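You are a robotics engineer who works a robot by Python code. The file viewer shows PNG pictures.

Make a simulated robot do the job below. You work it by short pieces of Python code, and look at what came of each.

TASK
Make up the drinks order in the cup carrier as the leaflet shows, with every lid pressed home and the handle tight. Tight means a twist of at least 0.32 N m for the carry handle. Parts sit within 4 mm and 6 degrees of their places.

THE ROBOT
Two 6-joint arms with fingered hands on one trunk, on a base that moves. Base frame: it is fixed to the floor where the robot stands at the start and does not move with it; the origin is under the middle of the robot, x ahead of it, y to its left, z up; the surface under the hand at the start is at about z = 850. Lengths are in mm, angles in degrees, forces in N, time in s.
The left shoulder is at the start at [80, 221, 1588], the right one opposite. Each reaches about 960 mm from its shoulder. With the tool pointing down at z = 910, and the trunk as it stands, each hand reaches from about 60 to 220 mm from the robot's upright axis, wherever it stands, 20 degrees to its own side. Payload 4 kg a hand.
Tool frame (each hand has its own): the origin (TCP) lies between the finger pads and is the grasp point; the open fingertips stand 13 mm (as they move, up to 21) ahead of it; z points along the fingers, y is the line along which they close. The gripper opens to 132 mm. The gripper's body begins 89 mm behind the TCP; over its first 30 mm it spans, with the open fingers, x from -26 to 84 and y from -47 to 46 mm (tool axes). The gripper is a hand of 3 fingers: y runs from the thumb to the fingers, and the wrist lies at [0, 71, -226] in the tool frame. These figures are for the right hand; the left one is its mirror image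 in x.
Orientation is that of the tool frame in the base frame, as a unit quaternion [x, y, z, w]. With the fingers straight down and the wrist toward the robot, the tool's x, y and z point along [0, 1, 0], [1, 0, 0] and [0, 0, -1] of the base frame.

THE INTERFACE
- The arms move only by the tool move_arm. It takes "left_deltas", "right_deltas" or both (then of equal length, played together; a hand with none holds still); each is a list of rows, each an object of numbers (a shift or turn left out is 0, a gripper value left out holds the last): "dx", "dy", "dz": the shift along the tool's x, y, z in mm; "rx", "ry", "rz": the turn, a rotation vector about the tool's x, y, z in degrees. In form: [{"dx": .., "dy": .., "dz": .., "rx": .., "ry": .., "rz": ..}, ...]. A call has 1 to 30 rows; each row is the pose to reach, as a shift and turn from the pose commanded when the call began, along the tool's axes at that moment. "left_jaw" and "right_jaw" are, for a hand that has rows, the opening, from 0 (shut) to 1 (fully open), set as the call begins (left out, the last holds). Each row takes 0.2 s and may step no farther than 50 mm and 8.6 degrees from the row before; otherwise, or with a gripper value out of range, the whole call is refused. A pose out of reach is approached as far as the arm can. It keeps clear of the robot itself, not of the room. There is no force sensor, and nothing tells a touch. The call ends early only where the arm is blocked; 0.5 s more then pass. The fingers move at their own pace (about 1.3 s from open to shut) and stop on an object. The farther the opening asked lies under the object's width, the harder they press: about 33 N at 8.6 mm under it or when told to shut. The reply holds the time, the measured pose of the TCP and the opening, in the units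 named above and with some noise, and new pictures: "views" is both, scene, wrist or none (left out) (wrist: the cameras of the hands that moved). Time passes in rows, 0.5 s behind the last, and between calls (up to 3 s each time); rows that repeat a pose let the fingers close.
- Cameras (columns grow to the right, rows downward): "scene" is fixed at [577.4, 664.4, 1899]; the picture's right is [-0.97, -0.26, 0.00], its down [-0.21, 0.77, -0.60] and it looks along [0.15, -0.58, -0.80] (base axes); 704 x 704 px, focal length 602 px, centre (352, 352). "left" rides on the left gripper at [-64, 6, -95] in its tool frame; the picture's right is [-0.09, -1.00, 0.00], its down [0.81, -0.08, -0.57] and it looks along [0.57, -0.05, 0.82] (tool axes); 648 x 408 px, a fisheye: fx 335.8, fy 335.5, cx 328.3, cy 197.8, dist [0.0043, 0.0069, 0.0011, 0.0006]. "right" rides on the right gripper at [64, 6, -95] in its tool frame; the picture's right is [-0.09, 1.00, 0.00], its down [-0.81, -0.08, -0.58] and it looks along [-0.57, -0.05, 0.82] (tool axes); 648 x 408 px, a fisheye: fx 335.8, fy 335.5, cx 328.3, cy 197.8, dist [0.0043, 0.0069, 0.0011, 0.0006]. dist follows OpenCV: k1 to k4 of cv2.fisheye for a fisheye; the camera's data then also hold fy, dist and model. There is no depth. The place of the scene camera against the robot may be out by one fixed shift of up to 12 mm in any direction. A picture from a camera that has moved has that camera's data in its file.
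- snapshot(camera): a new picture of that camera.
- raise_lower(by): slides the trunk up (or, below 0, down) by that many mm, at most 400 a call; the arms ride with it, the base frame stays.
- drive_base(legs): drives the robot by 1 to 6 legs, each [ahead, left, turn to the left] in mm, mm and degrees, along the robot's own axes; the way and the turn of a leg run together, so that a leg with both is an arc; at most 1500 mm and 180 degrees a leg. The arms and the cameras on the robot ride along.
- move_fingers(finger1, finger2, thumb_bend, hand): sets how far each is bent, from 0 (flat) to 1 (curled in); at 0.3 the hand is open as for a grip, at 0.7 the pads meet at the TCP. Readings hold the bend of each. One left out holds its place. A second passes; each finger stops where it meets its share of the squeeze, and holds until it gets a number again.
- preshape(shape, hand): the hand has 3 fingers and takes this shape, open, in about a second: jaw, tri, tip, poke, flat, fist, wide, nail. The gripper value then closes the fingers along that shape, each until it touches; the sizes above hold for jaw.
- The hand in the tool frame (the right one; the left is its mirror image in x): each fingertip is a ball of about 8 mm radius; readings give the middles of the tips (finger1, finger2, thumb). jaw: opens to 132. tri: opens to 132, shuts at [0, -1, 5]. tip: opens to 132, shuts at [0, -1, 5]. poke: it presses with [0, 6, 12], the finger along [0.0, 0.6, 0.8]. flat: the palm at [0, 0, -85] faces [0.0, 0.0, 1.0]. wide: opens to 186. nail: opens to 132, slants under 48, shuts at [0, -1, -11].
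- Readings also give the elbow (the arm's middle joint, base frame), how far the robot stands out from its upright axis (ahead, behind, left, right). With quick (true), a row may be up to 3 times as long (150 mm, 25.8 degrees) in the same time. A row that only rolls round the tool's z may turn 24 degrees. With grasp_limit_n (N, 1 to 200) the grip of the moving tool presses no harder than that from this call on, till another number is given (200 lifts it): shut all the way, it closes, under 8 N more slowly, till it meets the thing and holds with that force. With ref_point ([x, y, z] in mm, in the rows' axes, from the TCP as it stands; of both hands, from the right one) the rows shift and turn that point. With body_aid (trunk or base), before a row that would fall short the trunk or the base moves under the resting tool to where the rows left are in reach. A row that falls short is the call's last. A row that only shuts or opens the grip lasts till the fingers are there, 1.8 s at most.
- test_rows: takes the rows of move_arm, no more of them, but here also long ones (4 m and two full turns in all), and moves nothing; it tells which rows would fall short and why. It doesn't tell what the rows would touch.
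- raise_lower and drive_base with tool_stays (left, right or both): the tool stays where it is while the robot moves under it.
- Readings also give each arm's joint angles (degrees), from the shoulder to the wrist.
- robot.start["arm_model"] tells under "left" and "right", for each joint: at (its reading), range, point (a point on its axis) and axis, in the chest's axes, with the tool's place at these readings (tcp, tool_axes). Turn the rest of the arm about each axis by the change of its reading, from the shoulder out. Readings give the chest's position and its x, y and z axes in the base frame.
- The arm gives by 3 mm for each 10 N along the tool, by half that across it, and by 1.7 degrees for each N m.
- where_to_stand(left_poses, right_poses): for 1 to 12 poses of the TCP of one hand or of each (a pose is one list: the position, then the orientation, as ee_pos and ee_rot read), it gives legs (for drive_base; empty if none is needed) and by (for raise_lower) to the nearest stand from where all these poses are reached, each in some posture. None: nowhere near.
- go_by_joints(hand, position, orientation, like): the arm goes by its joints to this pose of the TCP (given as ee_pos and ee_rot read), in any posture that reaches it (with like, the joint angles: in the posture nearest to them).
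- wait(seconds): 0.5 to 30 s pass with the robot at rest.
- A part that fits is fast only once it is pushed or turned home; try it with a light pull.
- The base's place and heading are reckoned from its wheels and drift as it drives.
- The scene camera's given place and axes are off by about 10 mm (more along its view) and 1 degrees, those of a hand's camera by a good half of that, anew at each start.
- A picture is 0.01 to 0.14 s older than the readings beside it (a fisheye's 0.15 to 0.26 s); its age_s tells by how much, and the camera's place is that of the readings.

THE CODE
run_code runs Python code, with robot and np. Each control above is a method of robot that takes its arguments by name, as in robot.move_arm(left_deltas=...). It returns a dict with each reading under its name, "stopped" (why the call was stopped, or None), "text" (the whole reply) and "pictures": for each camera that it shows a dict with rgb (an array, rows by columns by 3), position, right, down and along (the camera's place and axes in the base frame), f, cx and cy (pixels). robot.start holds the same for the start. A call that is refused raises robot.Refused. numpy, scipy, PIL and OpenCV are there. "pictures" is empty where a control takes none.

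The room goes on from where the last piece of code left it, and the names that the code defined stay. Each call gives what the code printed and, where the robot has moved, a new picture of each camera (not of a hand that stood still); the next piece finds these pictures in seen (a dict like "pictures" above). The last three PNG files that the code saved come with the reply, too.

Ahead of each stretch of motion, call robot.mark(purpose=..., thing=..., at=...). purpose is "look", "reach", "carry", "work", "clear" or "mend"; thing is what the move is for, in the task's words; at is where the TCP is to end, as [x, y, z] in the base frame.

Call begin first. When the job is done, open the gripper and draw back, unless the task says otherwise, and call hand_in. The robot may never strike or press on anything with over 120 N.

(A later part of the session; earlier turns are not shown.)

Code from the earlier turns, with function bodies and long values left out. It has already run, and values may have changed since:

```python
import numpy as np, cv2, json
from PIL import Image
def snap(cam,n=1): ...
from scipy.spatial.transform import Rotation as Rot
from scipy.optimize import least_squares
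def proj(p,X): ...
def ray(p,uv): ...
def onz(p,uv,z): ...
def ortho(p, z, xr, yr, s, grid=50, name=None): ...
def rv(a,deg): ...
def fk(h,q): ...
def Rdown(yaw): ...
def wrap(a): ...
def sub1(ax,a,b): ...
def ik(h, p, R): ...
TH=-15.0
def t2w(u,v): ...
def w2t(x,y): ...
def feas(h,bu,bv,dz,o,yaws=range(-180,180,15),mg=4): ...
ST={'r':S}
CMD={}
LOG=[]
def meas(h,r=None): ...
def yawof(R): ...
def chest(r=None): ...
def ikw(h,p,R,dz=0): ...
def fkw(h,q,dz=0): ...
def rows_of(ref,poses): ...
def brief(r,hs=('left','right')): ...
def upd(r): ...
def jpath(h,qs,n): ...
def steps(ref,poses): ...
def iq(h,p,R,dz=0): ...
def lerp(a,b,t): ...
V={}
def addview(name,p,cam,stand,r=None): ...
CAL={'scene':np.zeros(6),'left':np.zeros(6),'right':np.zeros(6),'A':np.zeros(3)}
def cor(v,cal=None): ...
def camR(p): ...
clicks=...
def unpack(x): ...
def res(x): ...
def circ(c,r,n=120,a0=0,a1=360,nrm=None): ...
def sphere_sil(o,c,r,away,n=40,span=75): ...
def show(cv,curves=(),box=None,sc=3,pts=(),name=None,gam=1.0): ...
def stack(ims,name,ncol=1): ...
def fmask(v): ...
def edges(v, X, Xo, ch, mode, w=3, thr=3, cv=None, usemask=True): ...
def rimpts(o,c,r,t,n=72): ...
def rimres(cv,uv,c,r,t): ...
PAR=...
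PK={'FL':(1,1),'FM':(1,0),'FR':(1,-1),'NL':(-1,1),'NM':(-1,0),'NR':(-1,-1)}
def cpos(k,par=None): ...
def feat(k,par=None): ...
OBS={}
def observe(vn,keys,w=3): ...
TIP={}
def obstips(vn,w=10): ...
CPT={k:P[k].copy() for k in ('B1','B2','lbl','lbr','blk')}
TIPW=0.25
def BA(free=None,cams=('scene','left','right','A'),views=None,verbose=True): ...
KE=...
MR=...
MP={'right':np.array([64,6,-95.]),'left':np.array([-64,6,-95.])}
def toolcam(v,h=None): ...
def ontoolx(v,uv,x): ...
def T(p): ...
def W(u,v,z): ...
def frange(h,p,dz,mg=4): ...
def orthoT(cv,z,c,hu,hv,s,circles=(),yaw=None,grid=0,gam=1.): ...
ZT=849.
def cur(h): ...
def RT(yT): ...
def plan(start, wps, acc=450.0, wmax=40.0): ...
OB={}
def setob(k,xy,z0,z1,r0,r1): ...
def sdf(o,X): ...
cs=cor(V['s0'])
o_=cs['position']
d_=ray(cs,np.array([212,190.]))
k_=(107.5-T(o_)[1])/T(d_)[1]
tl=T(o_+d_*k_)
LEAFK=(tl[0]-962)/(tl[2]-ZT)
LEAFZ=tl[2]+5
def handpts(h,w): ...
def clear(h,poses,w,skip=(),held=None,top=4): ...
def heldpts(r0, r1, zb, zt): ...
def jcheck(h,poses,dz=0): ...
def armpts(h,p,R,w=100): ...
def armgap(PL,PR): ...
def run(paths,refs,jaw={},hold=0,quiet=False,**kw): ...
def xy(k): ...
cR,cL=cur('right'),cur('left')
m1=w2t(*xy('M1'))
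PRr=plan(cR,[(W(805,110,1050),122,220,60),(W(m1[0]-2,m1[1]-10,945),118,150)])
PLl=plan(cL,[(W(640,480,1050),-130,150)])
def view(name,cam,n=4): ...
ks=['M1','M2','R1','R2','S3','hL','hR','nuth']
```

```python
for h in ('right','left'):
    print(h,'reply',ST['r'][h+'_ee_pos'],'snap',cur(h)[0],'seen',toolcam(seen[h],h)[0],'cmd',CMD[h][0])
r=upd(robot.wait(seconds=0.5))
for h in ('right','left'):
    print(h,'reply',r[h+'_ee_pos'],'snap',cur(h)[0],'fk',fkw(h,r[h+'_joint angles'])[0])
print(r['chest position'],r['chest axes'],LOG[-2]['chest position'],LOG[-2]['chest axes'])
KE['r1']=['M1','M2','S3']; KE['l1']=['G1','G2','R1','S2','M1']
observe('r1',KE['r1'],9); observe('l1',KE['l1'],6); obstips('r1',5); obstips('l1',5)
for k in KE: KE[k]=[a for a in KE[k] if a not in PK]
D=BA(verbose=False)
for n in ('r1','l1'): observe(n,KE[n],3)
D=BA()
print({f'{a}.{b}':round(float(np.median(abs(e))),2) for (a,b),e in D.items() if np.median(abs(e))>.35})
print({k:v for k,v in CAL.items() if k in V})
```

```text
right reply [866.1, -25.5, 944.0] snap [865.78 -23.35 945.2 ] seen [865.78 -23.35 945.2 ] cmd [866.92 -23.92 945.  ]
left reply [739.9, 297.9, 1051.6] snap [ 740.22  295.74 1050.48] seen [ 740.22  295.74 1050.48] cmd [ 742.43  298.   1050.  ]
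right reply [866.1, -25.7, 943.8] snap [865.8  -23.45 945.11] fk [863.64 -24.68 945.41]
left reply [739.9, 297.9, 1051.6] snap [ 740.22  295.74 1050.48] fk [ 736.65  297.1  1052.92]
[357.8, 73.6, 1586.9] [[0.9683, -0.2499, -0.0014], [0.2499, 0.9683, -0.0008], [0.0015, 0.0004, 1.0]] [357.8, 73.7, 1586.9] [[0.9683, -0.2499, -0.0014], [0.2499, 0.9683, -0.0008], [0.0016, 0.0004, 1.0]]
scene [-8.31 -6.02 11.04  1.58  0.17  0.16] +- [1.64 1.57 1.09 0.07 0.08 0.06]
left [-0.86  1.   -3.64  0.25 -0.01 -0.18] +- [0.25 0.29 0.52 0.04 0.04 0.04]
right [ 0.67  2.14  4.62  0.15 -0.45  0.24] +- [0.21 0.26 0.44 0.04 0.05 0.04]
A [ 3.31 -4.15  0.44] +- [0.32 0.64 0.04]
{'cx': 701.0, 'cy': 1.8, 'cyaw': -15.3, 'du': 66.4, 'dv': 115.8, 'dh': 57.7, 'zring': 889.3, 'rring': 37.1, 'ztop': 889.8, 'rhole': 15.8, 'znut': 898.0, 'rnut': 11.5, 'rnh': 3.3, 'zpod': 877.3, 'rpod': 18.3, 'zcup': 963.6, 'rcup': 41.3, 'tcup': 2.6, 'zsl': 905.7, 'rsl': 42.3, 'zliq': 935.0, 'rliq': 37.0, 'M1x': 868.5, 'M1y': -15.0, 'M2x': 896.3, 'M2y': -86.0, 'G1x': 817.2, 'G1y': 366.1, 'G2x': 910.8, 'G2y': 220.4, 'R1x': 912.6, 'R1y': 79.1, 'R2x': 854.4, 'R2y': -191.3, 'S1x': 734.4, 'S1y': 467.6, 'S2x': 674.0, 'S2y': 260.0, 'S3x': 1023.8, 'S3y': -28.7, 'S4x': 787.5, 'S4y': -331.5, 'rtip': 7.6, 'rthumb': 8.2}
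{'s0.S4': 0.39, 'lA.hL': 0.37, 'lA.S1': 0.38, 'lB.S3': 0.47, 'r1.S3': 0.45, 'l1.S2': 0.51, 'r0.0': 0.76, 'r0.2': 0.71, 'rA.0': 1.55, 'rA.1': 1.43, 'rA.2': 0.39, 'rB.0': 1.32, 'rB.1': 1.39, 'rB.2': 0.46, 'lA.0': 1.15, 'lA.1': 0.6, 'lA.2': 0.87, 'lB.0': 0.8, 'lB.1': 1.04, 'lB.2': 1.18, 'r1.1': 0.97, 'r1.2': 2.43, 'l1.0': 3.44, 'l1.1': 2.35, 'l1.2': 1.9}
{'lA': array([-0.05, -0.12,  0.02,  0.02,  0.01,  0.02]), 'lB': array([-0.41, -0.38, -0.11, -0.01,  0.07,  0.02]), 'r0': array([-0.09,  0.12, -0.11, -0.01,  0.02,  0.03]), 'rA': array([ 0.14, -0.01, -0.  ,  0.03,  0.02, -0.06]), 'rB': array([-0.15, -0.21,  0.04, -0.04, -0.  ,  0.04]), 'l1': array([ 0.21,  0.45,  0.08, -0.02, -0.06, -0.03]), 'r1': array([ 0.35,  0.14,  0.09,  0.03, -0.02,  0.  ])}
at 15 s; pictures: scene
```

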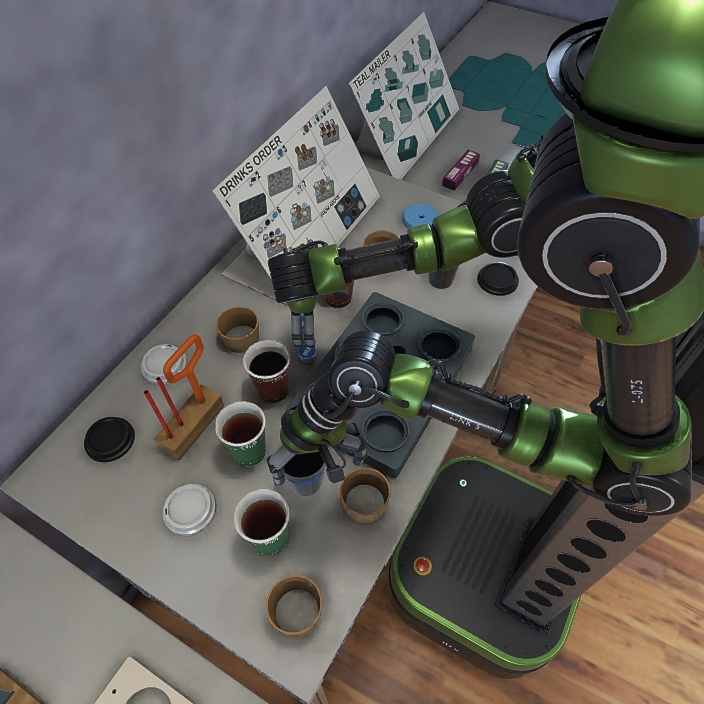

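```python
import inspect
PVS=[1,1,1,.1,.1,.1]
def BA(free=None,cams=('scene','left','right','A'),views=None,verbose=True,fixviews=()):
    obs={k:u for k,u in OBS.items() if views is None or k[0] in views}
    pk=[k for k in PAR if (free is None or k in free) and k not in ('du','dv','zring','rring','zliq','rliq')]; ck=list(CPT) if 'scene' in cams else []
    tips={k:u for k,u in TIP.items() if V[k[0]]['cam'] in cams}
    vs=sorted({k[0] for k in obs})
    pv=[n for n in vs if V[n]['cam']!='scene' and n not in fixviews]
    for n in pv: CAL.setdefault(n,np.zeros(6))
    cks=list(cams)+pv
    x0=np.r_[np.concatenate([CAL[c] for c in cks]) if cks else [],[PAR[k] for k in pk],np.concatenate([CPT[k] for k in ck]) if ck else []]
    sg={'scene':[12,12,15,1,1,1],'left':[4,4,4,.5,.5,.5],'right':[4,4,4,.5,.5,.5],'A':[15,15,1]}
    p00=np.array([PAR[k] for k in pk])
    def un(x):
        cal=dict(CAL); i=0
        for c in cks: n=len(CAL[c]); cal[c]=x[i:i+n]; i+=n
        par=dict(PAR); par.update(zip(pk,x[i:i+len(pk)])); i+=len(pk)
        return cal,par,{k:x[i+3*j:i+3*j+3] for j,k in enumerate(ck)}
    rc={k:ray(dict(V[k[0]],R=np.eye(3)),u) for k,u in list(obs.items())+list(tips.items())}
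    def f(x,det=False):
        cal,par,cp=un(x); o=[]; cvs={n:cor(V[n],cal) for n in vs}; D={}
        for (n,k) in obs:
            c,r,t=feat(k,par)[:3]; cv=cvs[n]; d=rc[n,k]@cv['R']; oo=cv['position']; kk=(c[2]-oo[2])/d[:,2]; e=oo[:2]+d[:,:2]*kk[:,None]-c[:2]; rho=np.sqrt((e*e).sum(1)); de=(d[:,:2]*e).sum(1)/rho
            e=((rho-r)*np.abs(d[:,2])/np.hypot(de,d[:,2])-t)*cv['f']/kk; D[n,k]=e; o.append(e/.6)
        cm={h:(Rot.from_rotvec(np.radians(cal[h][3:])).as_matrix()@MR[h],MP[h]+MR[h].T@cal[h][:3]) for h in MR}
        for (n,i) in tips:
            v=V[n]; Rm,pm=cm[v['cam']]; c=Rm@(v['tips'][i]-pm); d=rc[n,i]
            e=(np.sqrt(c@c-(d@c)**2)-par['rthumb' if i==2 else 'rtip'])*v['f']/np.linalg.norm(c); D[n,i]=e; o.append(e*TIPW)
        if ck:
            for n,c in clicks.items():
                cv=cvs.get(n) or cor(V[n],cal)
                for k,uv in c.items():
                    if k in cp: o.append((proj(cv,cp[k])-np.array(uv)+.5)/.8)
        o=np.concatenate(o); o=np.sign(o)*np.sqrt(np.log1p((o/1.5)**2))*1.5
        pri=[cal[c]/np.array(sg.get(c,PVS)) for c in cks]+[(np.array([par[k] for k in pk])-p00)/20]
        return D if det else np.r_[o,np.concatenate(pri)]
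    s=least_squares(f,x0,method='lm',max_nfev=6000,xtol=1e-5,ftol=1e-5); cal,par,cp=un(s.x); CAL.update(cal); PAR.update(par); CPT.update(cp)
    sd=np.sqrt(np.diag(np.linalg.pinv(s.jac.T@s.jac))); scal,spar,_=un(sd)
    if verbose:
        for c in cams: print(c,cal[c],'+-',scal[c])
        print({k:round(float(PAR[k]),1) for k in pk})
    return f(s.x,True)
TIPW=0.15
D=BA()
for n in V:
    if n in CAL: print(n,CAL[n],'read-cam',V[n]['tool_read'][0]-V[n]['tool'][0], np.degrees(Rot.from_matrix(V[n]['tool_read'][1]@V[n]['tool'][1].T).as_rotvec()))
print({f'{a}.{b}':round(float(np.median(abs(e))),2) for (a,b),e in D.items() if np.median(abs(e))>.35})
```

```text
scene [-7.28 -7.6   9.1   1.68  0.22  0.02] +- [2.1  1.86 2.13 0.08 0.1  0.1 ]
left [-0.99  1.22 -3.19  0.25 -0.11 -0.31] +- [0.43 0.47 0.93 0.08 0.09 0.1 ]
right [ 1.03  1.94  4.88  0.14 -0.39  0.04] +- [0.38 0.44 0.8  0.08 0.1  0.1 ]
A [ 2.22 -4.25  0.51] +- [1.01 1.52 0.09]
{'cx': 701.1, 'cy': 2.4, 'cyaw': -15.4, 'dh': 57.7, 'ztop': 889.5, 'rhole': 15.8, 'znut': 897.5, 'rnut': 11.5, 'rnh': 3.3, 'zpod': 876.8, 'rpod': 18.3, 'zcup': 963.4, 'rcup': 41.4, 'tcup': 2.6, 'zsl': 904.7, 'rsl': 42.5, 'M1x': 869.3, 'M1y': -14.8, 'M2x': 896.7, 'M2y': -85.6, 'G1x': 817.9, 'G1y': 366.7, 'G2x': 911.2, 'G2y': 220.4, 'R1x': 912.8, 'R1y': 79.0, 'R2x': 853.9, 'R2y': -191.5, 'S1x': 735.1, 'S1y': 468.6, 'S2x': 674.3, 'S2y': 260.5, 'S3x': 1024.5, 'S3y': -29.1, 'S4x': 786.5, 'S4y': -331.7, 'rtip': 7.6, 'rthumb': 8.4}
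r0 [-0.83  0.24 -0.5   0.06  0.08  0.07] read-cam [ 0.5  0.  -1. ] [-0.  0.  0.]
rA [ 1.15  0.53 -0.2   0.04  0.03 -0.14] read-cam [ 0.91 -0.34 -1.61] [ 0.05  0.08 -0.08]
lA [-0.31 -0.79 -0.28  0.09 -0.04  0.07] read-cam [-0.69 -1.17  0.78] [0.07 0.14 0.03]
rB [-0.89 -0.55  0.52 -0.07  0.02  0.06] read-cam [ 0.46 -0.94 -1.33] [0.02 0.06 0.04]
lB [-1.23 -0.99  0.69 -0.08 -0.04 -0.  ] read-cam [-1.47  0.24  1.22] [-0.11  0.03  0.04]
r1 [ 1.59 -0.11 -0.55 -0.01 -0.1   0.01] read-cam [ 0.32 -2.15 -1.2 ] [0.1  0.01 0.05]
l1 [ 0.46  1.71  0.32 -0.01  0.09 -0.05] read-cam [-0.32  2.16  1.12] [-0.03 -0.02  0.05]
{'lA.hL': 0.35, 'lA.S1': 0.47, 'lB.S3': 0.48, 'r1.S3': 0.36, 'l1.S2': 0.44, 'r0.0': 0.79, 'rA.0': 1.45, 'rA.1': 1.3, 'rB.0': 1.19, 'rB.1': 1.53, 'rB.2': 1.05, 'lA.0': 0.6, 'lA.1': 0.46, 'lA.2': 0.65, 'lB.0': 0.55, 'lB.1': 1.43, 'lB.2': 1.19, 'r1.1': 0.79, 'r1.2': 1.91, 'l1.0': 2.78, 'l1.1': 2.01, 'l1.2': 0.79}
at 15 s; pictures: none, as the robot has not moved
```

```python
def avgview(d):
    if d.get('avg'): return
    dd=(d['tool_read'][0]-d['tool'][0])/2; d['position']=np.asarray(d['position'],float)+dd; d['tool']=(d['tool'][0]+dd,d['tool'][1]); d['avg']=True
    if d['name'] in CAL: CAL[d['name']][:3]-=dd
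for n in V:
    if V[n]['cam']!='scene': avgview(V[n])
def view(name,cam,n=3):
    d=addview(name,snap(cam,n),cam,'B',ST['r']); CAL.pop(name,None)
    if cam!='scene': d['tool_read']=d['tool']; d['tool']=toolcam(d); avgview(d)
    return d
def cur(h):
    p,R=toolcam(robot.snapshot(camera=h)['pictures'][h],h); return (p+meas(h)[0])/2,R
def vtool(name):
    v=V[name]; cv=cor(v); h=v['cam']; c=CAL[h]
    Rm=Rot.from_rotvec(np.radians(c[3:])).as_matrix()@MR[h]; R=cv['R'].T@Rm
    return cv['position']-R@(MP[h]+MR[h].T@c[:3]),R
def fitc(name,c,r,t,ch,mode,thr,free='xy',ws=(6,3,2),n=72,sel=None,usemask=True,ret=False):
    v=V[name]; cv=cor(v); x=np.r_[c,r].astype(float); ii=['xyzr'.index(a) for a in free]
    for w in ws:
        X,Xo,_=rimpts(cv['position'],x[:3],x[3],t,n); uv,idx=edges(v,X,Xo,ch,mode,w,thr,cv,usemask)
        if sel is not None: k=sel(X[idx]-x[:3],uv); uv=uv[k]
        def f(y): z=x.copy(); z[ii]=y; return rimres(cv,uv,z[:3],z[3],t)
        s=least_squares(f,x[ii],loss='cauchy',f_scale=max(.4,w/4)); x[ii]=s.x
    FIT['uv']=uv; FIT['X']=rimpts(cv['position'],x[:3],x[3],t,200)[0]; FIT['q']=(len(uv),round(float(np.median(abs(s.fun))),2))
    return x
FIT={}
PVS=[.8,.8,.6,.08,.08,.08]
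D=BA()
x=fitc('r1',*feat('M1')); print(T(x[:3]),FIT['q'],T(fitc('r1',*feat('M1'),free='xyz')[:3]))
ref=vtool('r1'); print(T(ref[0]),T(cur('right')[0]))
R_=RT(118); g=np.r_[x[:2],880.]-R_@np.array([0,1.0,0])
Pth=plan(ref,[(g+W(-1,-7,38),118,90,15),(g+W(0,0,14),118,60,6),(g,118,40)])
print(len(Pth),clear('right',Pth,47,skip=('M1',)),jcheck('right',Pth))
```

```text
scene [-6.68 -7.28  9.75  1.67  0.24  0.05] +- [1.99 1.79 1.91 0.08 0.1  0.09]
left [-1.17  1.17 -2.49  0.25 -0.12 -0.27] +- [0.41 0.46 0.88 0.06 0.08 0.09]
right [ 1.07  1.92  4.89  0.16 -0.41  0.07] +- [0.36 0.43 0.77 0.07 0.09 0.09]
A [ 2.22 -4.1   0.49] +- [0.84 1.3  0.08]
{'cx': 701.1, 'cy': 2.1, 'cyaw': -15.4, 'dh': 57.7, 'ztop': 889.1, 'rhole': 15.8, 'znut': 897.2, 'rnut': 11.5, 'rnh': 3.3, 'zpod': 876.5, 'rpod': 18.3, 'zcup': 963.1, 'rcup': 41.4, 'tcup': 2.6, 'zsl': 904.5, 'rsl': 42.4, 'M1x': 869.3, 'M1y': -15.0, 'M2x': 896.8, 'M2y': -85.8, 'G1x': 817.7, 'G1y': 366.5, 'G2x': 911.0, 'G2y': 220.2, 'R1x': 912.8, 'R1y': 78.8, 'R2x': 854.0, 'R2y': -191.7, 'S1x': 734.8, 'S1y': 468.3, 'S2x': 674.1, 'S2y': 260.2, 'S3x': 1024.4, 'S3y': -29.2, 'S4x': 786.8, 'S4y': -331.8, 'rtip': 7.6, 'rthumb': 8.5}
[843.59 210.51 876.54] (72, 0.09) [843.45 210.43 876.98]
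[843.83 201.69 944.37] [842.8  200.39 944.46]
6 {'carrier': 3, 'R1': 8, 'M2': 11, 'table': 18} margin 26 maxstep 6 elbow z 1261 q [-39.  33.   0.  31. -40. -77. -65.]
at 15 s; pictures: none, as the robot has not moved
```

```python
def grip(h,w,lim=None,rows=1):
    kw={h+'_deltas':[{}]*rows,h+'_jaw':float(w/132)}
    if lim: kw['grasp_limit_n']=lim
    r=upd(robot.move_arm(**kw)); print('t',r['time'],'grip',r[h+'_grip_width'],'tips',r[h+'_fingertips'],'pos',T(meas(h)[0]),r['stopped']); return r
r=run({'right':Pth},{'right':ref})
r=grip('right',0,8)
view('r2','right')
p,R=vtool('r2')
x=fitc('r2',*feat('M1'),free='xyz'); print(T(x[:3]),FIT['q'],'in tool',R.T@(x[:3]-p))
show(cor(V['r2']),[FIT['X']],(180,40,520,290),3,name='o.png',gam=.7);
```

```text
t=16.5 right: T[843.41 207.9  881.26] err [-0.65 -1.73  1.26] yawT 117.8 tilt [ 0.03 -0.04] grip 46.6 chestz 1586.9
t 17.9 grip 32.9 tips [[11.6, 23.3, 5.2], [-11.7, 21.1, 4.9], [0.4, -24.7, 3.3]] pos [843.08 207.68 880.7 ] None
[843.2  208.11 879.9 ] (40, 0.29) in tool [0.22 0.3  1.27]
at 18 s; pictures: scene, right, o.png
```

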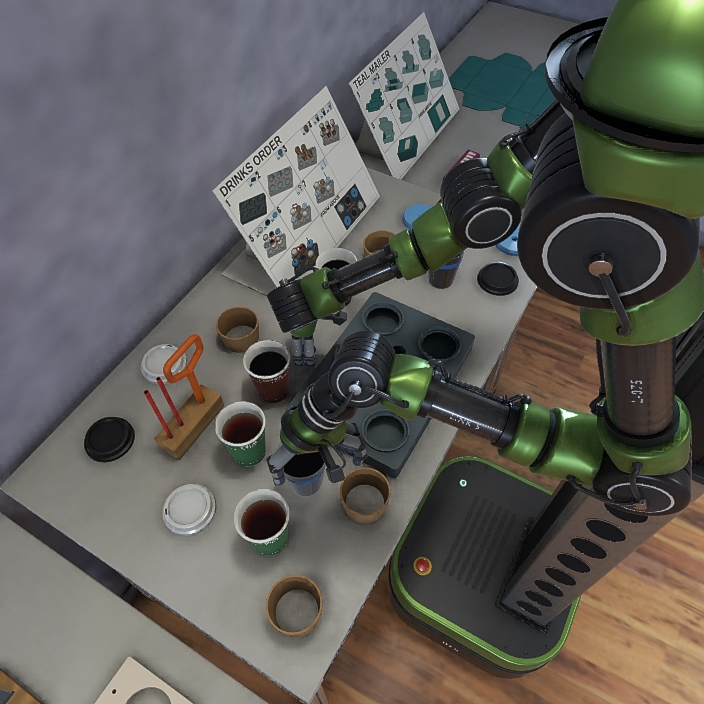

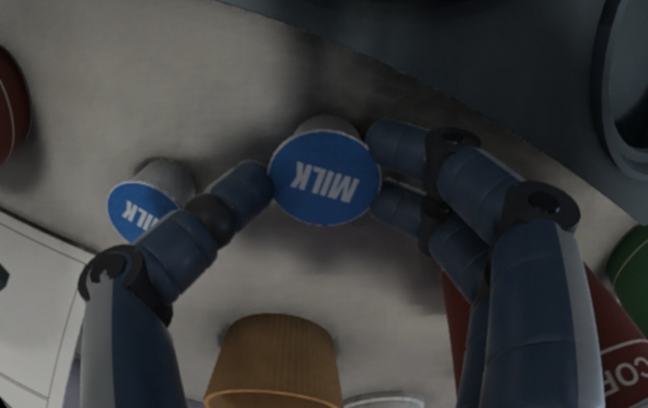

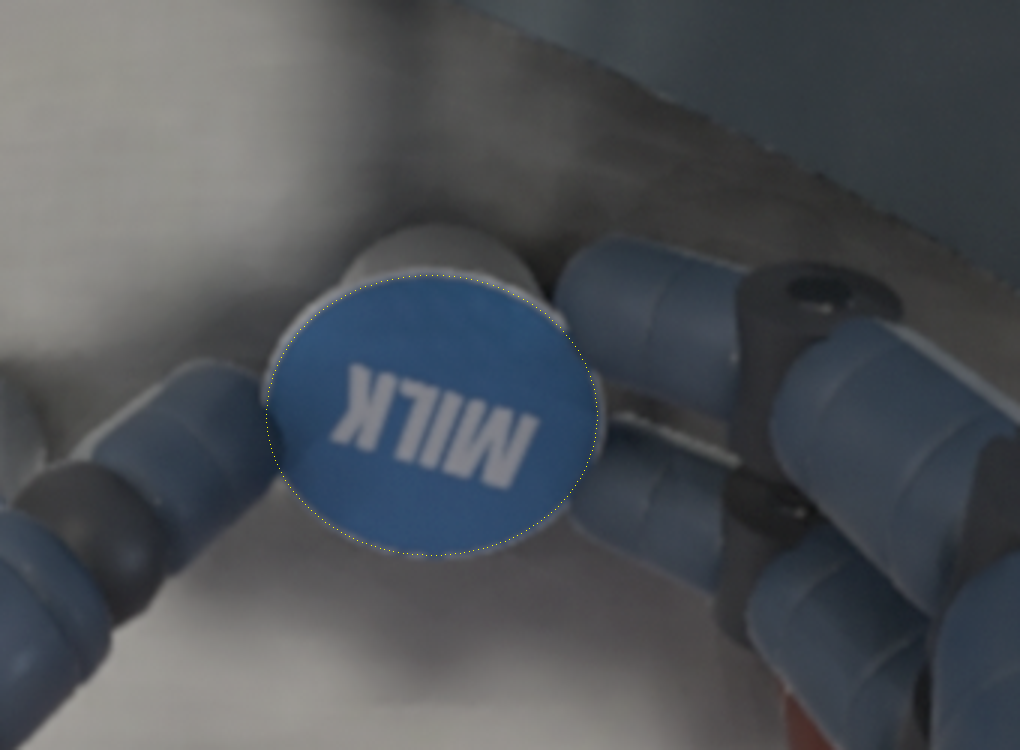

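```python
def fit5(name,c,r,t,ch,mode,thr,ws=(4,2.5,2),n=96,sel=None,usemask=False,freer=False,tilt0=(0,0),prior=None):
    v=V[name]; cv=cor(v); x=np.r_[c,tilt0,r].astype(float)
    def fr(x):
        Rr=Rot.from_rotvec(np.radians([-x[4],x[3],0])).as_matrix()  # circle frame -> world; normal leans by x[3] toward +x, x[4] toward +y
        c2=dict(cv); c2['position']=Rr.T@(cv['position']-x[:3]); c2['R']=cv['R']@Rr; return c2,Rr
    for w in ws:
        c2,Rr=fr(x); X,Xo,_=rimpts(c2['position'],np.zeros(3),x[5],t,n); uv,idx=edges(v,X,Xo,ch,mode,w,thr,c2,usemask)
        if sel is not None: uv=uv[sel(X[idx]@Rr.T,uv)]
        m=6 if freer else 5
        def f(y):
            z=x.copy(); z[:m]=y; e=rimres(fr(z)[0],uv,np.zeros(3),z[5],t); return e if prior is None else np.r_[e,z[3:5]*prior]
        s=least_squares(f,x[:m],loss='cauchy',f_scale=max(.4,w/4)); x[:m]=s.x
    c2,Rr=fr(x); FIT['uv']=uv; FIT['X']=rimpts(c2['position'],np.zeros(3),x[5],t,200)[0]@Rr.T+x[:3]; FIT['q']=(len(uv),round(float(np.median(abs(s.fun))),2))
    return x[:3],Rr[:,2],x[5]
def inhand(name,c,nrm):
    p,R=vtool(name); return R.T@(c-p),R.T@nrm
c,nn,_=fit5('r2',x[:3],18.3,0,'blue',-1,3); ih=inhand('r2',c,nn); print(ih[0],np.degrees(ih[1][:2]),FIT['q'])
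ref=cur('right'); hl=cpos('hL'); OB.pop('M1')
Pth=plan(ref,[(ref[0]+W(0,-5,45),118,120,25),(W(790,215,962),122,180,40),(np.r_[hl,960],125,160)])
print(len(Pth),clear('right',Pth,33,held=heldpts(13,19,30,2)),jcheck('right',Pth),armgap([cur('left')],Pth))
```

```text
[0.19 0.32 1.2 ] [-0.13 -1.76] (90, 0.11)
9 {'carrier': 8, 'table': 10, 'R1': 10, 'M2': 19} margin 11 maxstep 12 elbow z 1220 q [ -56.    7.    0.   84.  -38. -104.  -73.] 50
at 18 s; pictures: none, as the robot has not moved
```

```python
robot.mark(purpose='carry',thing='milk pod',at=list(map(float,np.r_[hl,905])))
r=run({'right':Pth},{'right':ref})
view('r3','right'); p,R=vtool('r3')
c,nn,_=fit5('r3',p+R@ih[0],18.3,0,'blue',-1,3); ih=inhand('r3',c,nn); print(ih[0],np.degrees(ih[1][:2]),FIT['q']); Xp=FIT['X']
cv=cor(V['r3'])
show(cv,[Xp]+[rimpts(cv['position'],*feat(k)[:3],100)[0] for k in ('hL','hR','nuth')]+[circ(np.r_[cpos('FL'),889.1],34.5,200),circ(np.r_[cpos('FM'),889.1],34.5,200)],None,2.4,name='o.png',gam=.6);
```

```text
t=20.2 right: T[675.65 239.8  959.76] err [-1.43 -1.35 -0.24] yawT 124.8 tilt [0.07 0.07] grip 31.6 chestz 1587.4
[ 0.35  1.93 -1.43] [-0.18 -6.62] (91, 0.1)
at 20 s; pictures: scene, right, o.png
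```

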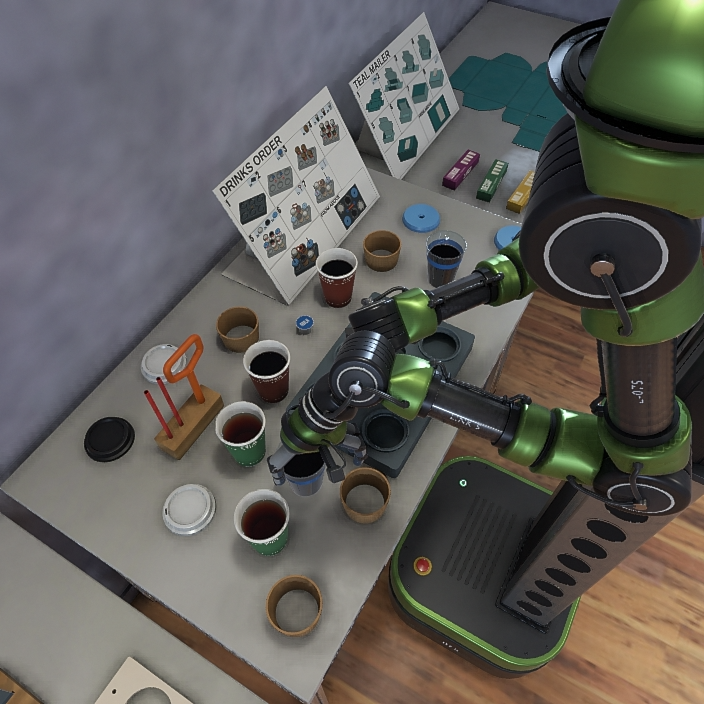

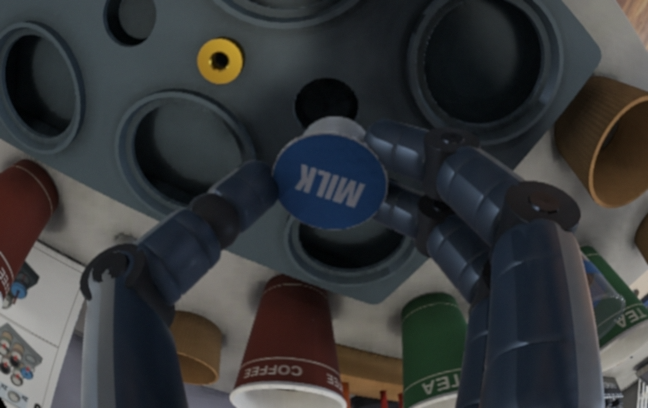

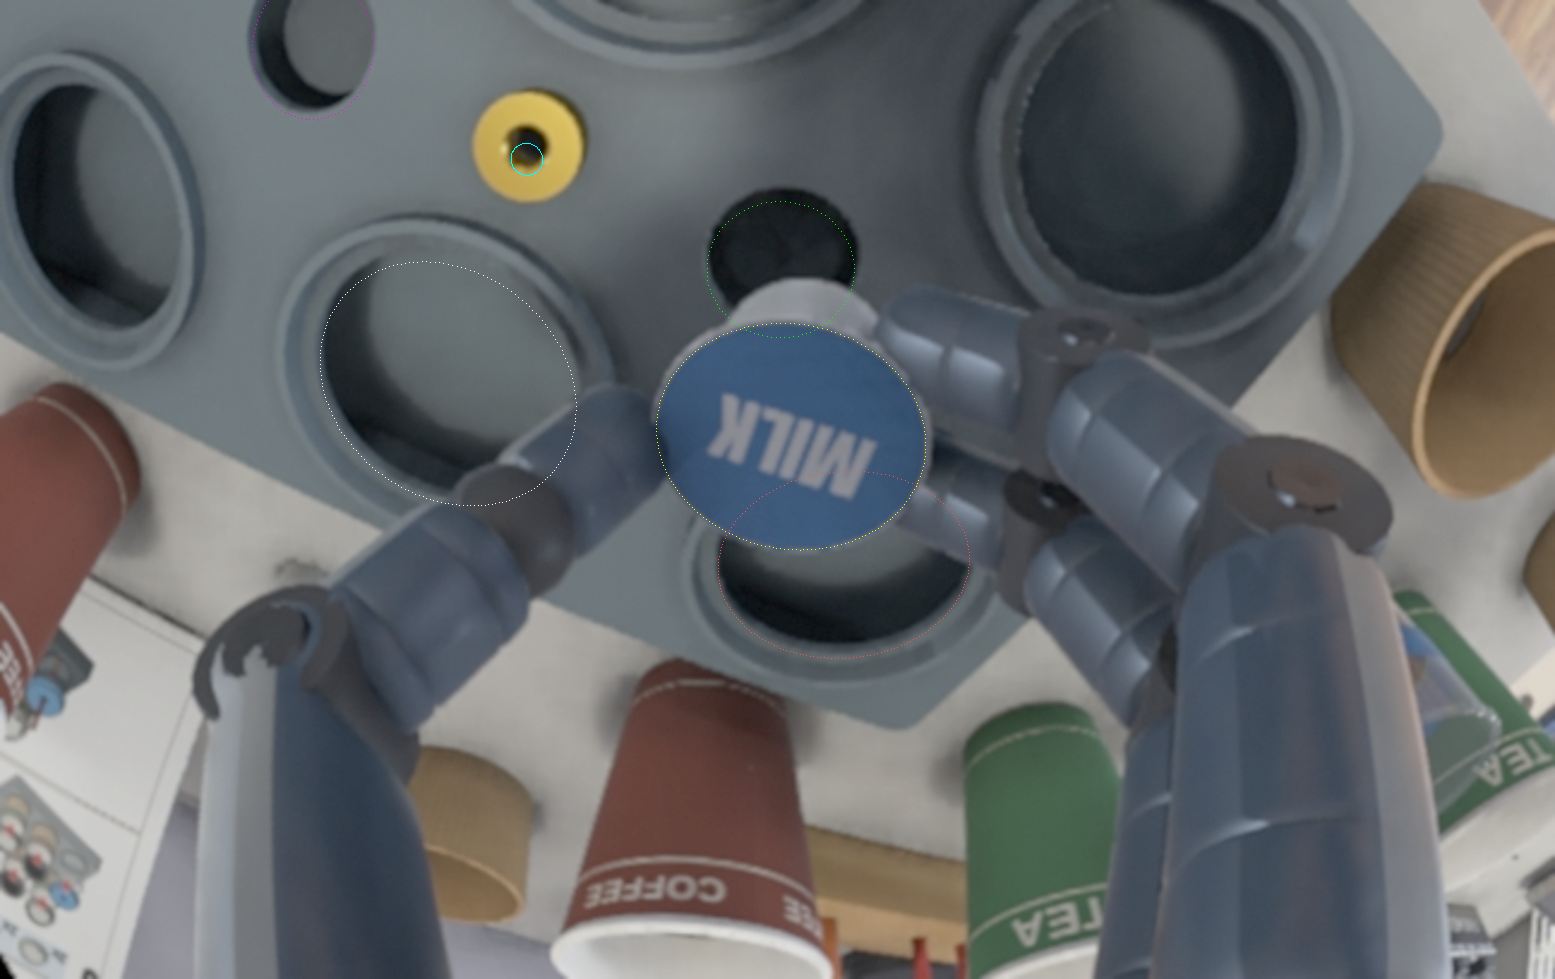

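```python
PAR.update(rp=34.5,pu=66.4,pv=115.8)
_feat=feat
def cpos(k,par=None):
    par=par or PAR
    a,b={'hL':(0,par['dh']),'hR':(0,-par['dh']),'nut':(0,0)}.get(k) or (PK[k][0]*par['pu'],PK[k][1]*par['pv'])
    y=np.radians(par['cyaw']); return np.array([par['cx']+np.cos(y)*a-np.sin(y)*b,par['cy']+np.sin(y)*a+np.cos(y)*b])
def feat(k,par=None):
    par=par or PAR
    if k[0]=='p': return np.r_[cpos(k[1:],par),par['ztop']],par['rp'],0,'g',1,1.5
    if k=='nut': return np.r_[cpos('nut',par),par['znut']],par['rnut'],0,'yel',-1,6
    return _feat(k,par)
def observe(vn,keys,w=3,excl=None):
    v=V[vn]; cv=cor(v)
    for k in keys:
        c,r,t,ch,mode,thr=feat(k); D=np.linalg.norm(c-cv['position']); n=int(np.clip(2*np.pi*r*cv['f']/D/4,16,60))
        X,Xo,_=rimpts(cv['position'],c,r,t,n); uv,idx=edges(v,X,Xo,ch,mode,w,thr,cv)
        if (k[0]=='p' or k=='nut') and len(uv):
            d=X[idx]-cv['position']; e=(X[idx]-c)/r; s=(d*e).sum(1)/np.abs(d[:,2]); uv=uv[s>(0.12 if k[0]=='p' else -0.03)]
        if v.get('excl') is not None and len(uv): uv=uv[~v['excl'][uv[:,1].astype(int),uv[:,0].astype(int)]]
        if len(uv)>=5: OBS[vn,k]=uv
        else: OBS.pop((vn,k),None)
def exclude(vn,X,grow=4):
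    v=V[vn]; m=np.zeros(v['rgb'].shape[:2],np.uint8); cv2.fillConvexPoly(m,cv2.convexHull(proj(cor(v),X).round().astype(np.int32)),1)
    v['excl']=cv2.dilate(m,np.ones((2*grow+1,2*grow+1),np.uint8))>0
p,R=vtool('r3'); exclude('r3',np.vstack([Xp,circ(c-nn*28,14,40)]))
for k in [k for k in OBS if k[1]=='nuth']: OBS.pop(k)
allp=['p'+k for k in PK]
KE['s0']=allp+['hL','hR','nut','M1','M2','G1','G2','R1','R2','S1','S2','S3','S4']
KE['rA']+=allp+['nut']; KE['lA']+=allp+['nut']; KE['rB']=['pFR','pNM','pNL','hL','hR','nut','R2','S4','S3']; KE['lB']=['pFL','pNM','pNR','hL','hR','nut','G2','R1','S3']
KE['l1']+=['pFL','pFM']; KE['r1']+=['pFL']; KE['r2']=['M2']; KE['r3']=['hL','hR','nut','pFM','pFR','pFL','pNL','S2']
for n in KE: observe(n,KE[n],8 if n in('r3','r2') else 2.5)
D=BA(verbose=False)
for n in KE: observe(n,KE[n],2.5)
D=BA()
for n in V:
    if n in CAL: print(n,CAL[n])
print({f'{a}.{b}':round(float(np.median(abs(e))),2) for (a,b),e in D.items() if np.median(abs(e))>.35 and isinstance(b,str)})
cv=cor(V['r3'])
show(cv,[rimpts(cv['position'],*feat(k)[:3],100)[0] for k in KE['r3']],None,2.4,name='o.png',gam=.6,pts=[u for kk,u in OBS.items() if kk[0]=='r3']);
```

```text
scene [-4.19 -5.05 10.53  1.54  0.36 -0.03] +- [1.84 1.74 1.78 0.08 0.09 0.09]
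left [-1.3   1.01 -3.    0.35 -0.13 -0.27] +- [0.39 0.45 0.85 0.06 0.08 0.08]
right [ 1.64  1.27  5.09  0.5  -0.25  0.23] +- [0.32 0.41 0.76 0.05 0.07 0.08]
A [ 2.54 -3.6   0.47] +- [0.77 1.2  0.07]
{'cx': 701.2, 'cy': 1.8, 'cyaw': -15.3, 'dh': 57.8, 'ztop': 888.7, 'rhole': 16.1, 'znut': 898.1, 'rnut': 11.0, 'rnh': 3.3, 'zpod': 877.7, 'rpod': 18.1, 'zcup': 964.2, 'rcup': 41.2, 'tcup': 2.7, 'zsl': 905.7, 'rsl': 42.4, 'M1x': 869.1, 'M1y': -15.8, 'M2x': 896.8, 'M2y': -86.0, 'G1x': 817.1, 'G1y': 366.4, 'G2x': 910.6, 'G2y': 220.2, 'R1x': 912.4, 'R1y': 78.9, 'R2x': 853.4, 'R2y': -191.7, 'S1x': 734.5, 'S1y': 467.8, 'S2x': 673.9, 'S2y': 260.2, 'S3x': 1024.1, 'S3y': -29.2, 'S4x': 786.9, 'S4y': -331.6, 'rtip': 7.5, 'rthumb': 8.5, 'rp': 34.4, 'pu': 66.0, 'pv': 114.6}
r0 [-0.17  0.43  0.58  0.01 -0.03 -0.01]
rA [ 0.49 -0.07 -0.43 -0.11 -0.02 -0.16]
lA [-0.31 -0.37  0.08  0.03  0.02  0.09]
rB [-1.68 -0.45  0.73 -0.14 -0.05  0.02]
lB [-1.21 -0.94 -0.11 -0.01 -0.07 -0.02]
r1 [ 1.05  0.16 -0.54  0.03 -0.08  0.22]
l1 [ 0.11  0.57  0.32 -0.02  0.08 -0.06]
r2 [ 0.31  0.42 -0.78 -0.03 -0.05 -0.02]
r3 [ 1.38  0.29  0.16  0.25  0.22 -0.04]
{'s0.S4': 0.35, 'rA.hL': 0.5, 'lA.hL': 0.51, 'lA.hR': 0.81, 'lA.S1': 0.47, 'lB.hR': 0.37, 'lB.S3': 0.47, 'r1.S3': 0.56, 'l1.S2': 0.44, 'lA.pFL': 0.51, 'rB.nut': 0.35, 'lB.pNR': 0.41, 'l1.pFL': 0.39, 'l1.pFM': 0.46, 'r3.hR': 0.76, 'r3.pFL': 0.38}
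at 20 s; pictures: o.png
```

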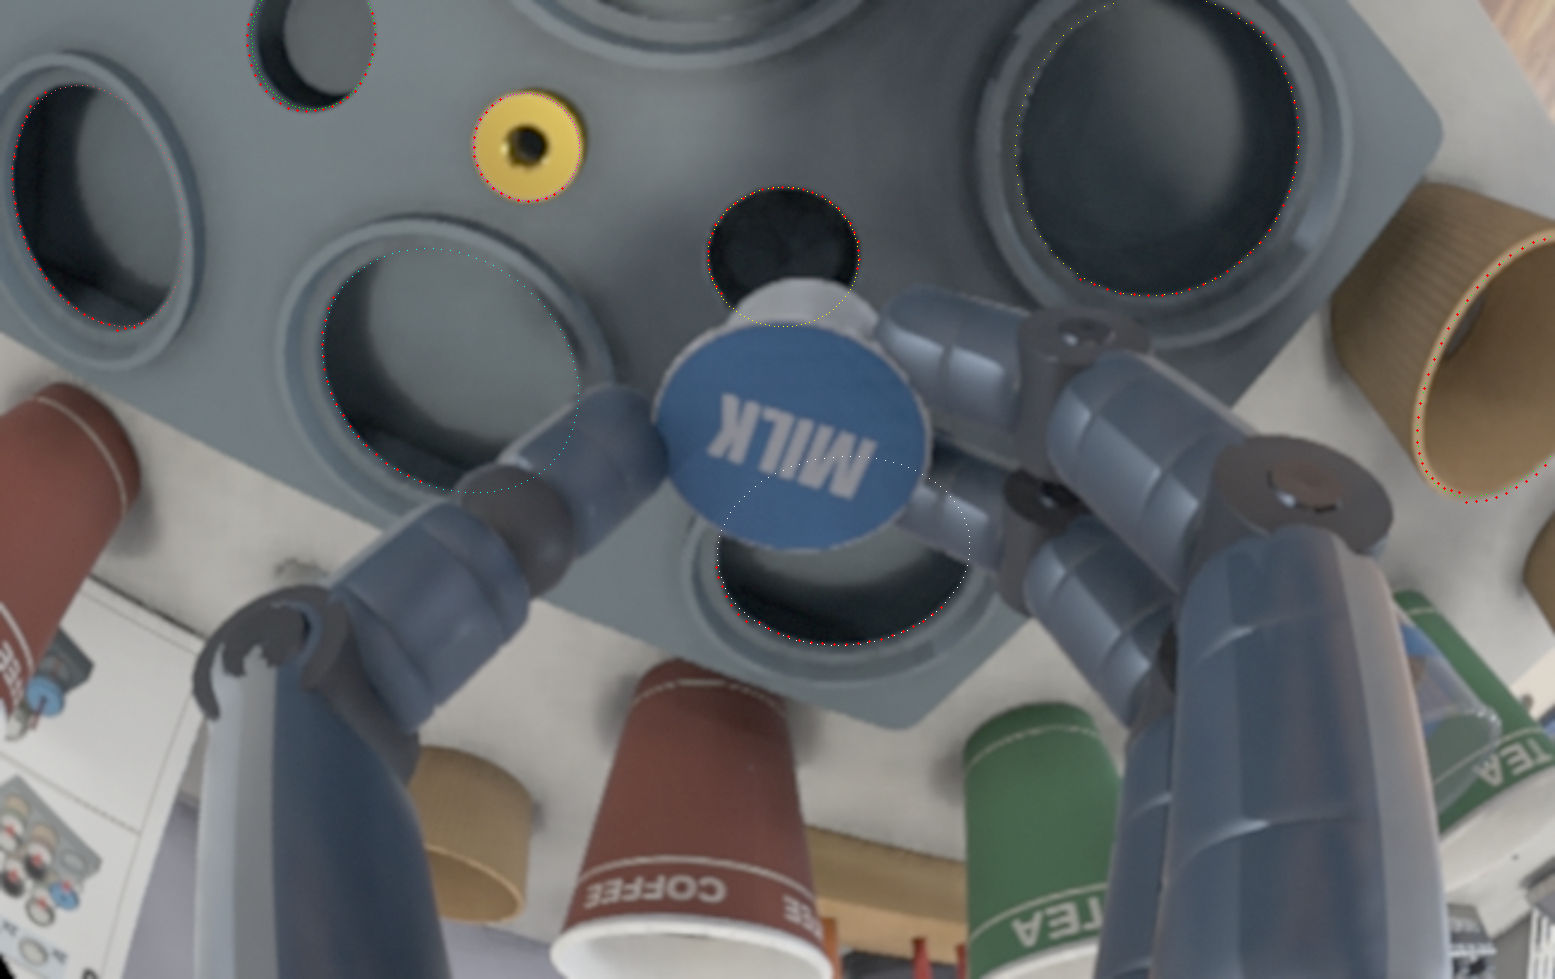

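```python
p,R=vtool('r3')
c,nn,_=fit5('r3',p+R@ih[0],PAR['rpod'],0,'blue',-1,3); ih=inhand('r3',c,nn); print(ih[0],np.degrees(ih[1][:2]),FIT['q'])
cv=cor(V['r3'])
show(cv,[circ(c-nn*28,r,100,nrm=nn) for r in (12,14)]+[circ(c-nn*2,19,100,nrm=nn)],(260,90,410,240),7,name='o.png',gam=.6);
cv=cor(V['r2']); 
x=fitc('r2',*feat('M2'))
o1=show(cv,[circ(np.r_[x[:2],z],r,100) for z,r in ((849,12),(849,14),(876,19))],(90,130,240,280),7,gam=.6)
stack([np.array(Image.open('o.png')),o1],'o.png',2)
```

```text
[ 0.7   2.22 -1.99] [ 0.14 -6.37] (91, 0.1)
at 20 s; pictures: none, as the robot has not moved
```

View /workdir/runs/start0/o.png

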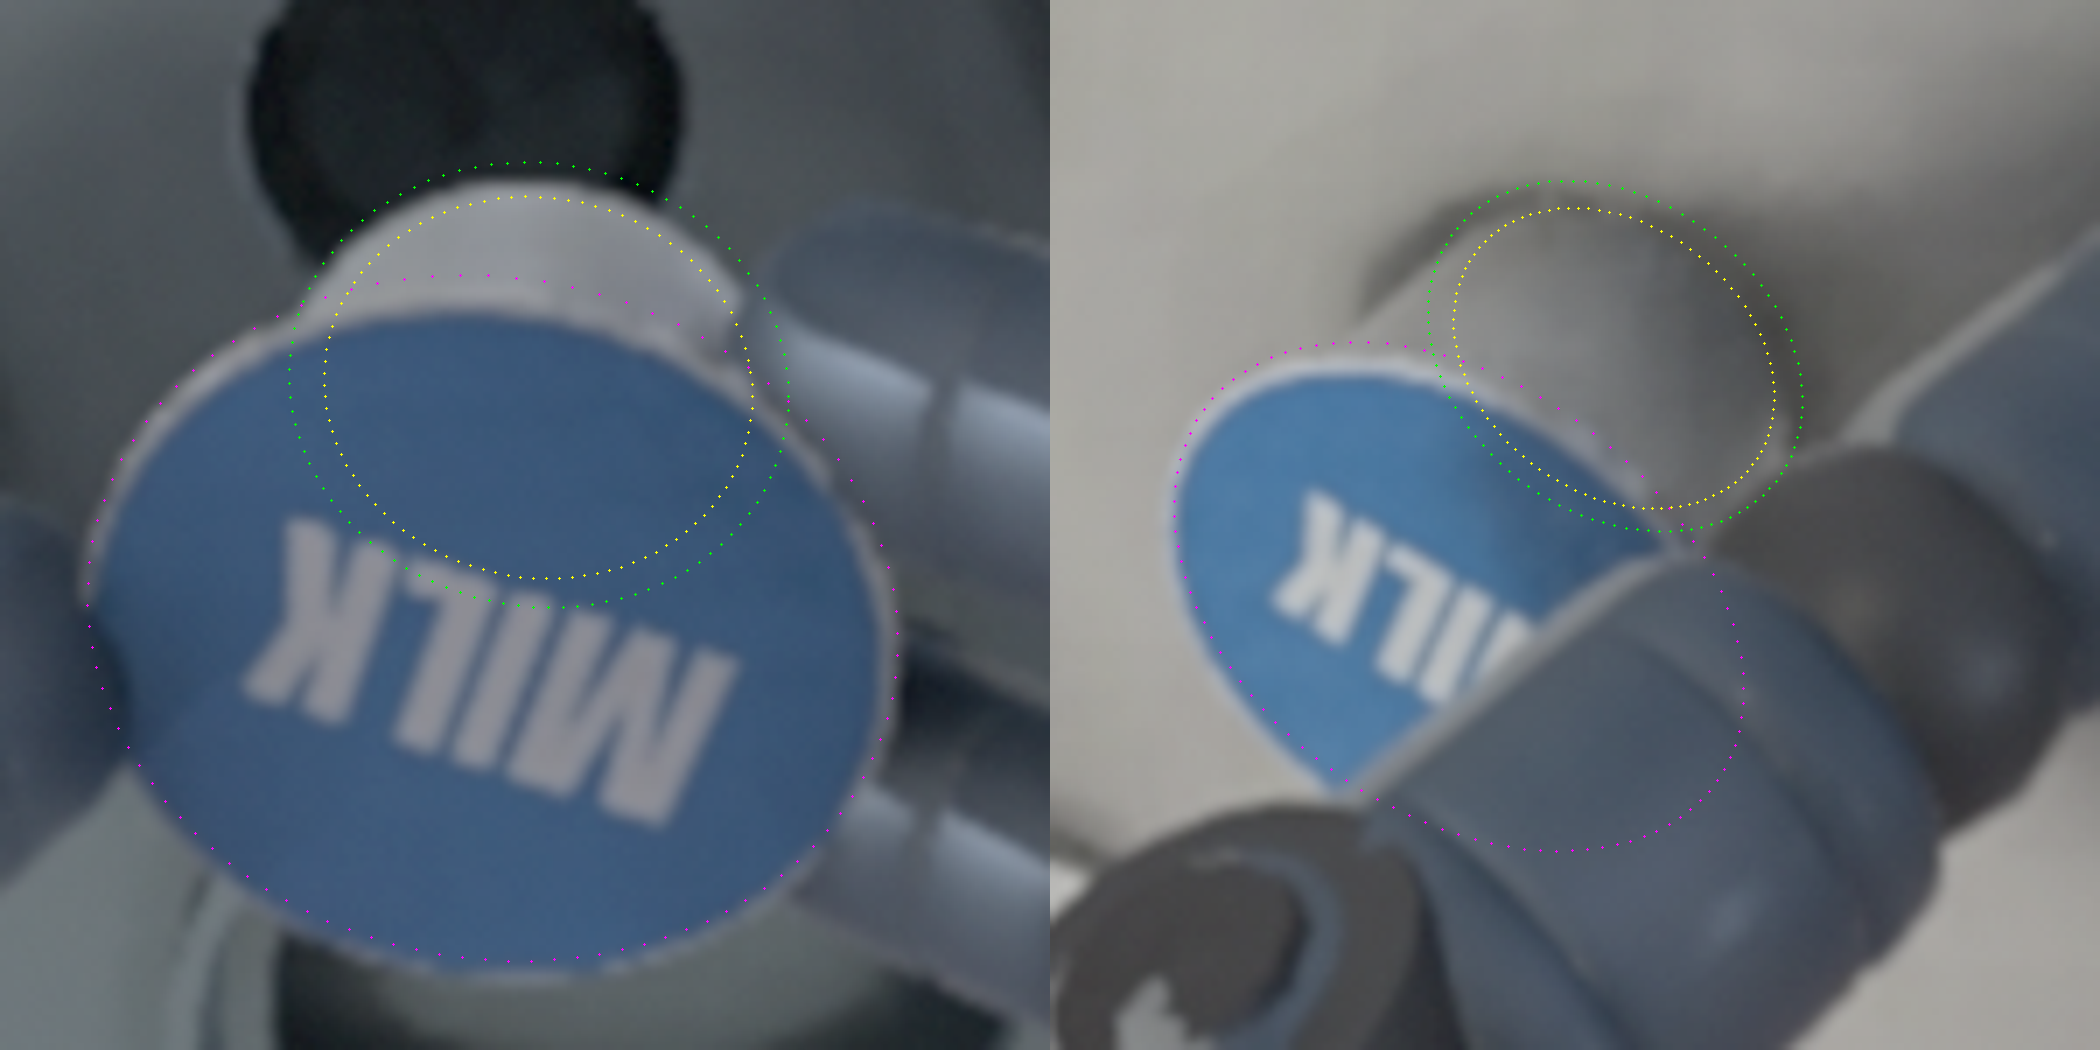

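```python
def level(R,nt,frac=1.):
    n=R@nt; ax=np.cross(n,[0,0,1.]); s=np.linalg.norm(ax)
    return R if s<1e-9 else Rot.from_rotvec(ax/s*np.arcsin(s)*frac).as_matrix()@R
def carrier_obs():
    c=w2t(*cpos('nut')); OB['carrier']=('b',np.array([c[0]-123,c[1]-177,ZT]),np.array([c[0]+123,c[1]+177,889.]))
    for k in PK: setob('ring'+k,cpos(k),889,895,45,45)
    setob('nut',cpos('nut'),889,898,12,12)
carrier_obs()
ref=vtool('r3'); R1=level(RT(125),ih[1],.6); mid=ih[0]-ih[1]*22
def podpose(ztop): 
    p=np.r_[cpos('hL'),0]-R1@mid; p[2]=ztop-(R1@ih[0])[2]; return p
Pth=plan(ref,[(podpose(930),R1,80,8),(podpose(906.5),R1,35)])
print(len(Pth),clear('right',Pth,32),clear('right',Pth[-1:]*2,43),jcheck('right',Pth))
r=run({'right':Pth},{'right':ref})
view('r4','right'); p,R=vtool('r4')
c,nn,_=fit5('r4',p+R@ih[0],PAR['rpod'],0,'blue',-1,3); print(inhand('r4',c,nn),T(c),np.degrees(T(nn)[:2]),w2t(*cpos('hL')))
```

```text
6 {'carrier': 1, 'ringNL': 8, 'ringFM': 8, 'nut': 18} {'carrier': 1, 'ringNL': 4, 'ringFM': 5, 'nut': 17} margin 11 maxstep 4 elbow z 1221 q [-58.  10.   0.  69. -40. -98. -66.]
t=21.9 right: T[677.58 239.57 906.02] err [-2.01  0.87  1.36] yawT 125.3 tilt [ 1.81 -3.04] grip 30.8 chestz 1586.3
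(array([ 0.97,  1.98, -2.15]), array([ 0.01, -0.1 , -0.99])) [675.58 240.73 908.05] [ 1.36 -2.09] [677.13 241.04]
at 22 s; pictures: scene, right
```

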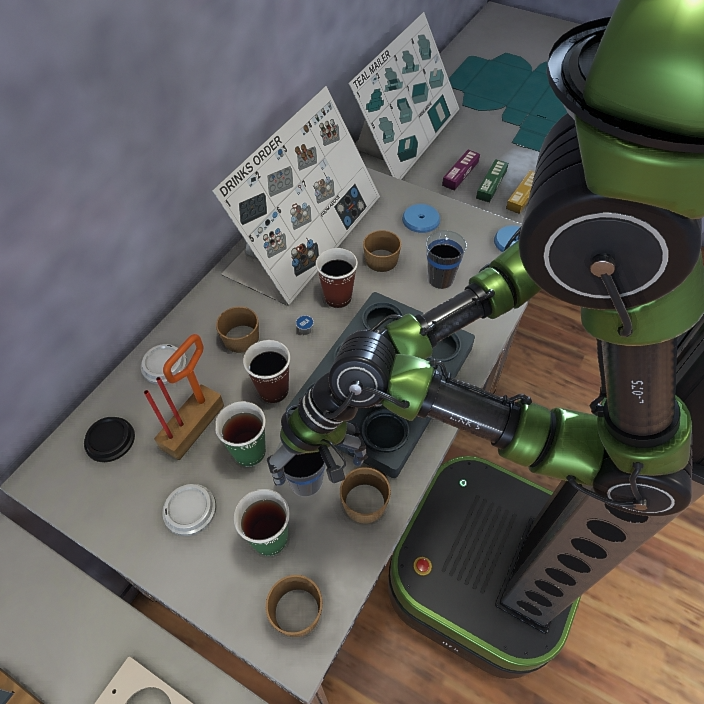

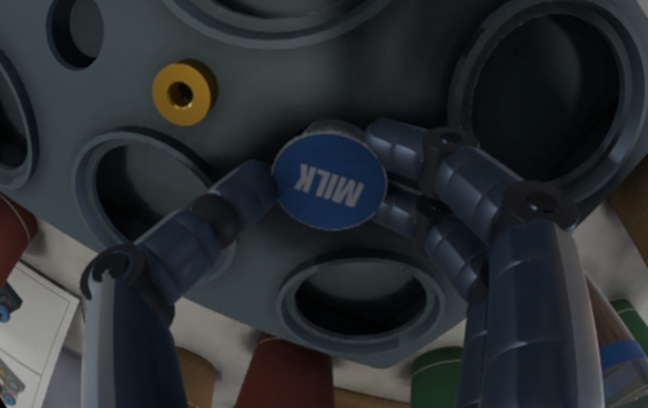

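```python
ref=cur('right'); setob('M1',cpos('hL'),889,904,15,19)
m2=np.r_[xy('M2'),0]
Pth=[ref]*2+plan(ref,[(ref[0]+[0,0,45],125,130,25),(W(800,180,965),125,200,40),(m2+[0,0,935],125,160)])
print(len(Pth),clear('right',Pth,45),jcheck('right',Pth),jcheck('right',[(m2+[0,0,876],RT(125))]))
robot.mark(purpose='clear',thing='milk pod',at=list(map(float,ref[0]+[0,0,45])))
r=run({'right':Pth[:5]},{'right':ref},jaw={'right':45},quiet=True) if False else None
robot.mark(purpose='reach',thing='second milk pod',at=list(map(float,m2+[0,0,876])))
r=run({'right':Pth},{'right':ref},jaw={'right':46})
view('r5','right'); x=fitc('r5',*feat('M2'),ws=(8,4,2)); print(T(x[:3]),FIT['q'],T(fitc('r5',*feat('M2'),free='xyz',ws=(8,4,2))[:3]),w2t(*xy('M2')))
```

```text
12 {'carrier': 2, 'ringNL': 4, 'M1': 4, 'ringFM': 6} margin 14 maxstep 7 elbow z 1220 q [-30.  24.   0.  55. -41. -79. -86.] margin 30 maxstep 38 elbow z 1286 q [-30.  31.   0.  32. -44. -68. -76.]
t=25.7 right: T[889.33 148.9  933.67] err [ 0.88 -0.13 -1.33] yawT 124.8 tilt [-0.1  -0.12] grip 46.3 chestz 1587.5
[889.13 148.78 877.65] (72, 0.61) [888.46 148.2  880.27] [888.45 149.03]
at 26 s; pictures: scene, right
```

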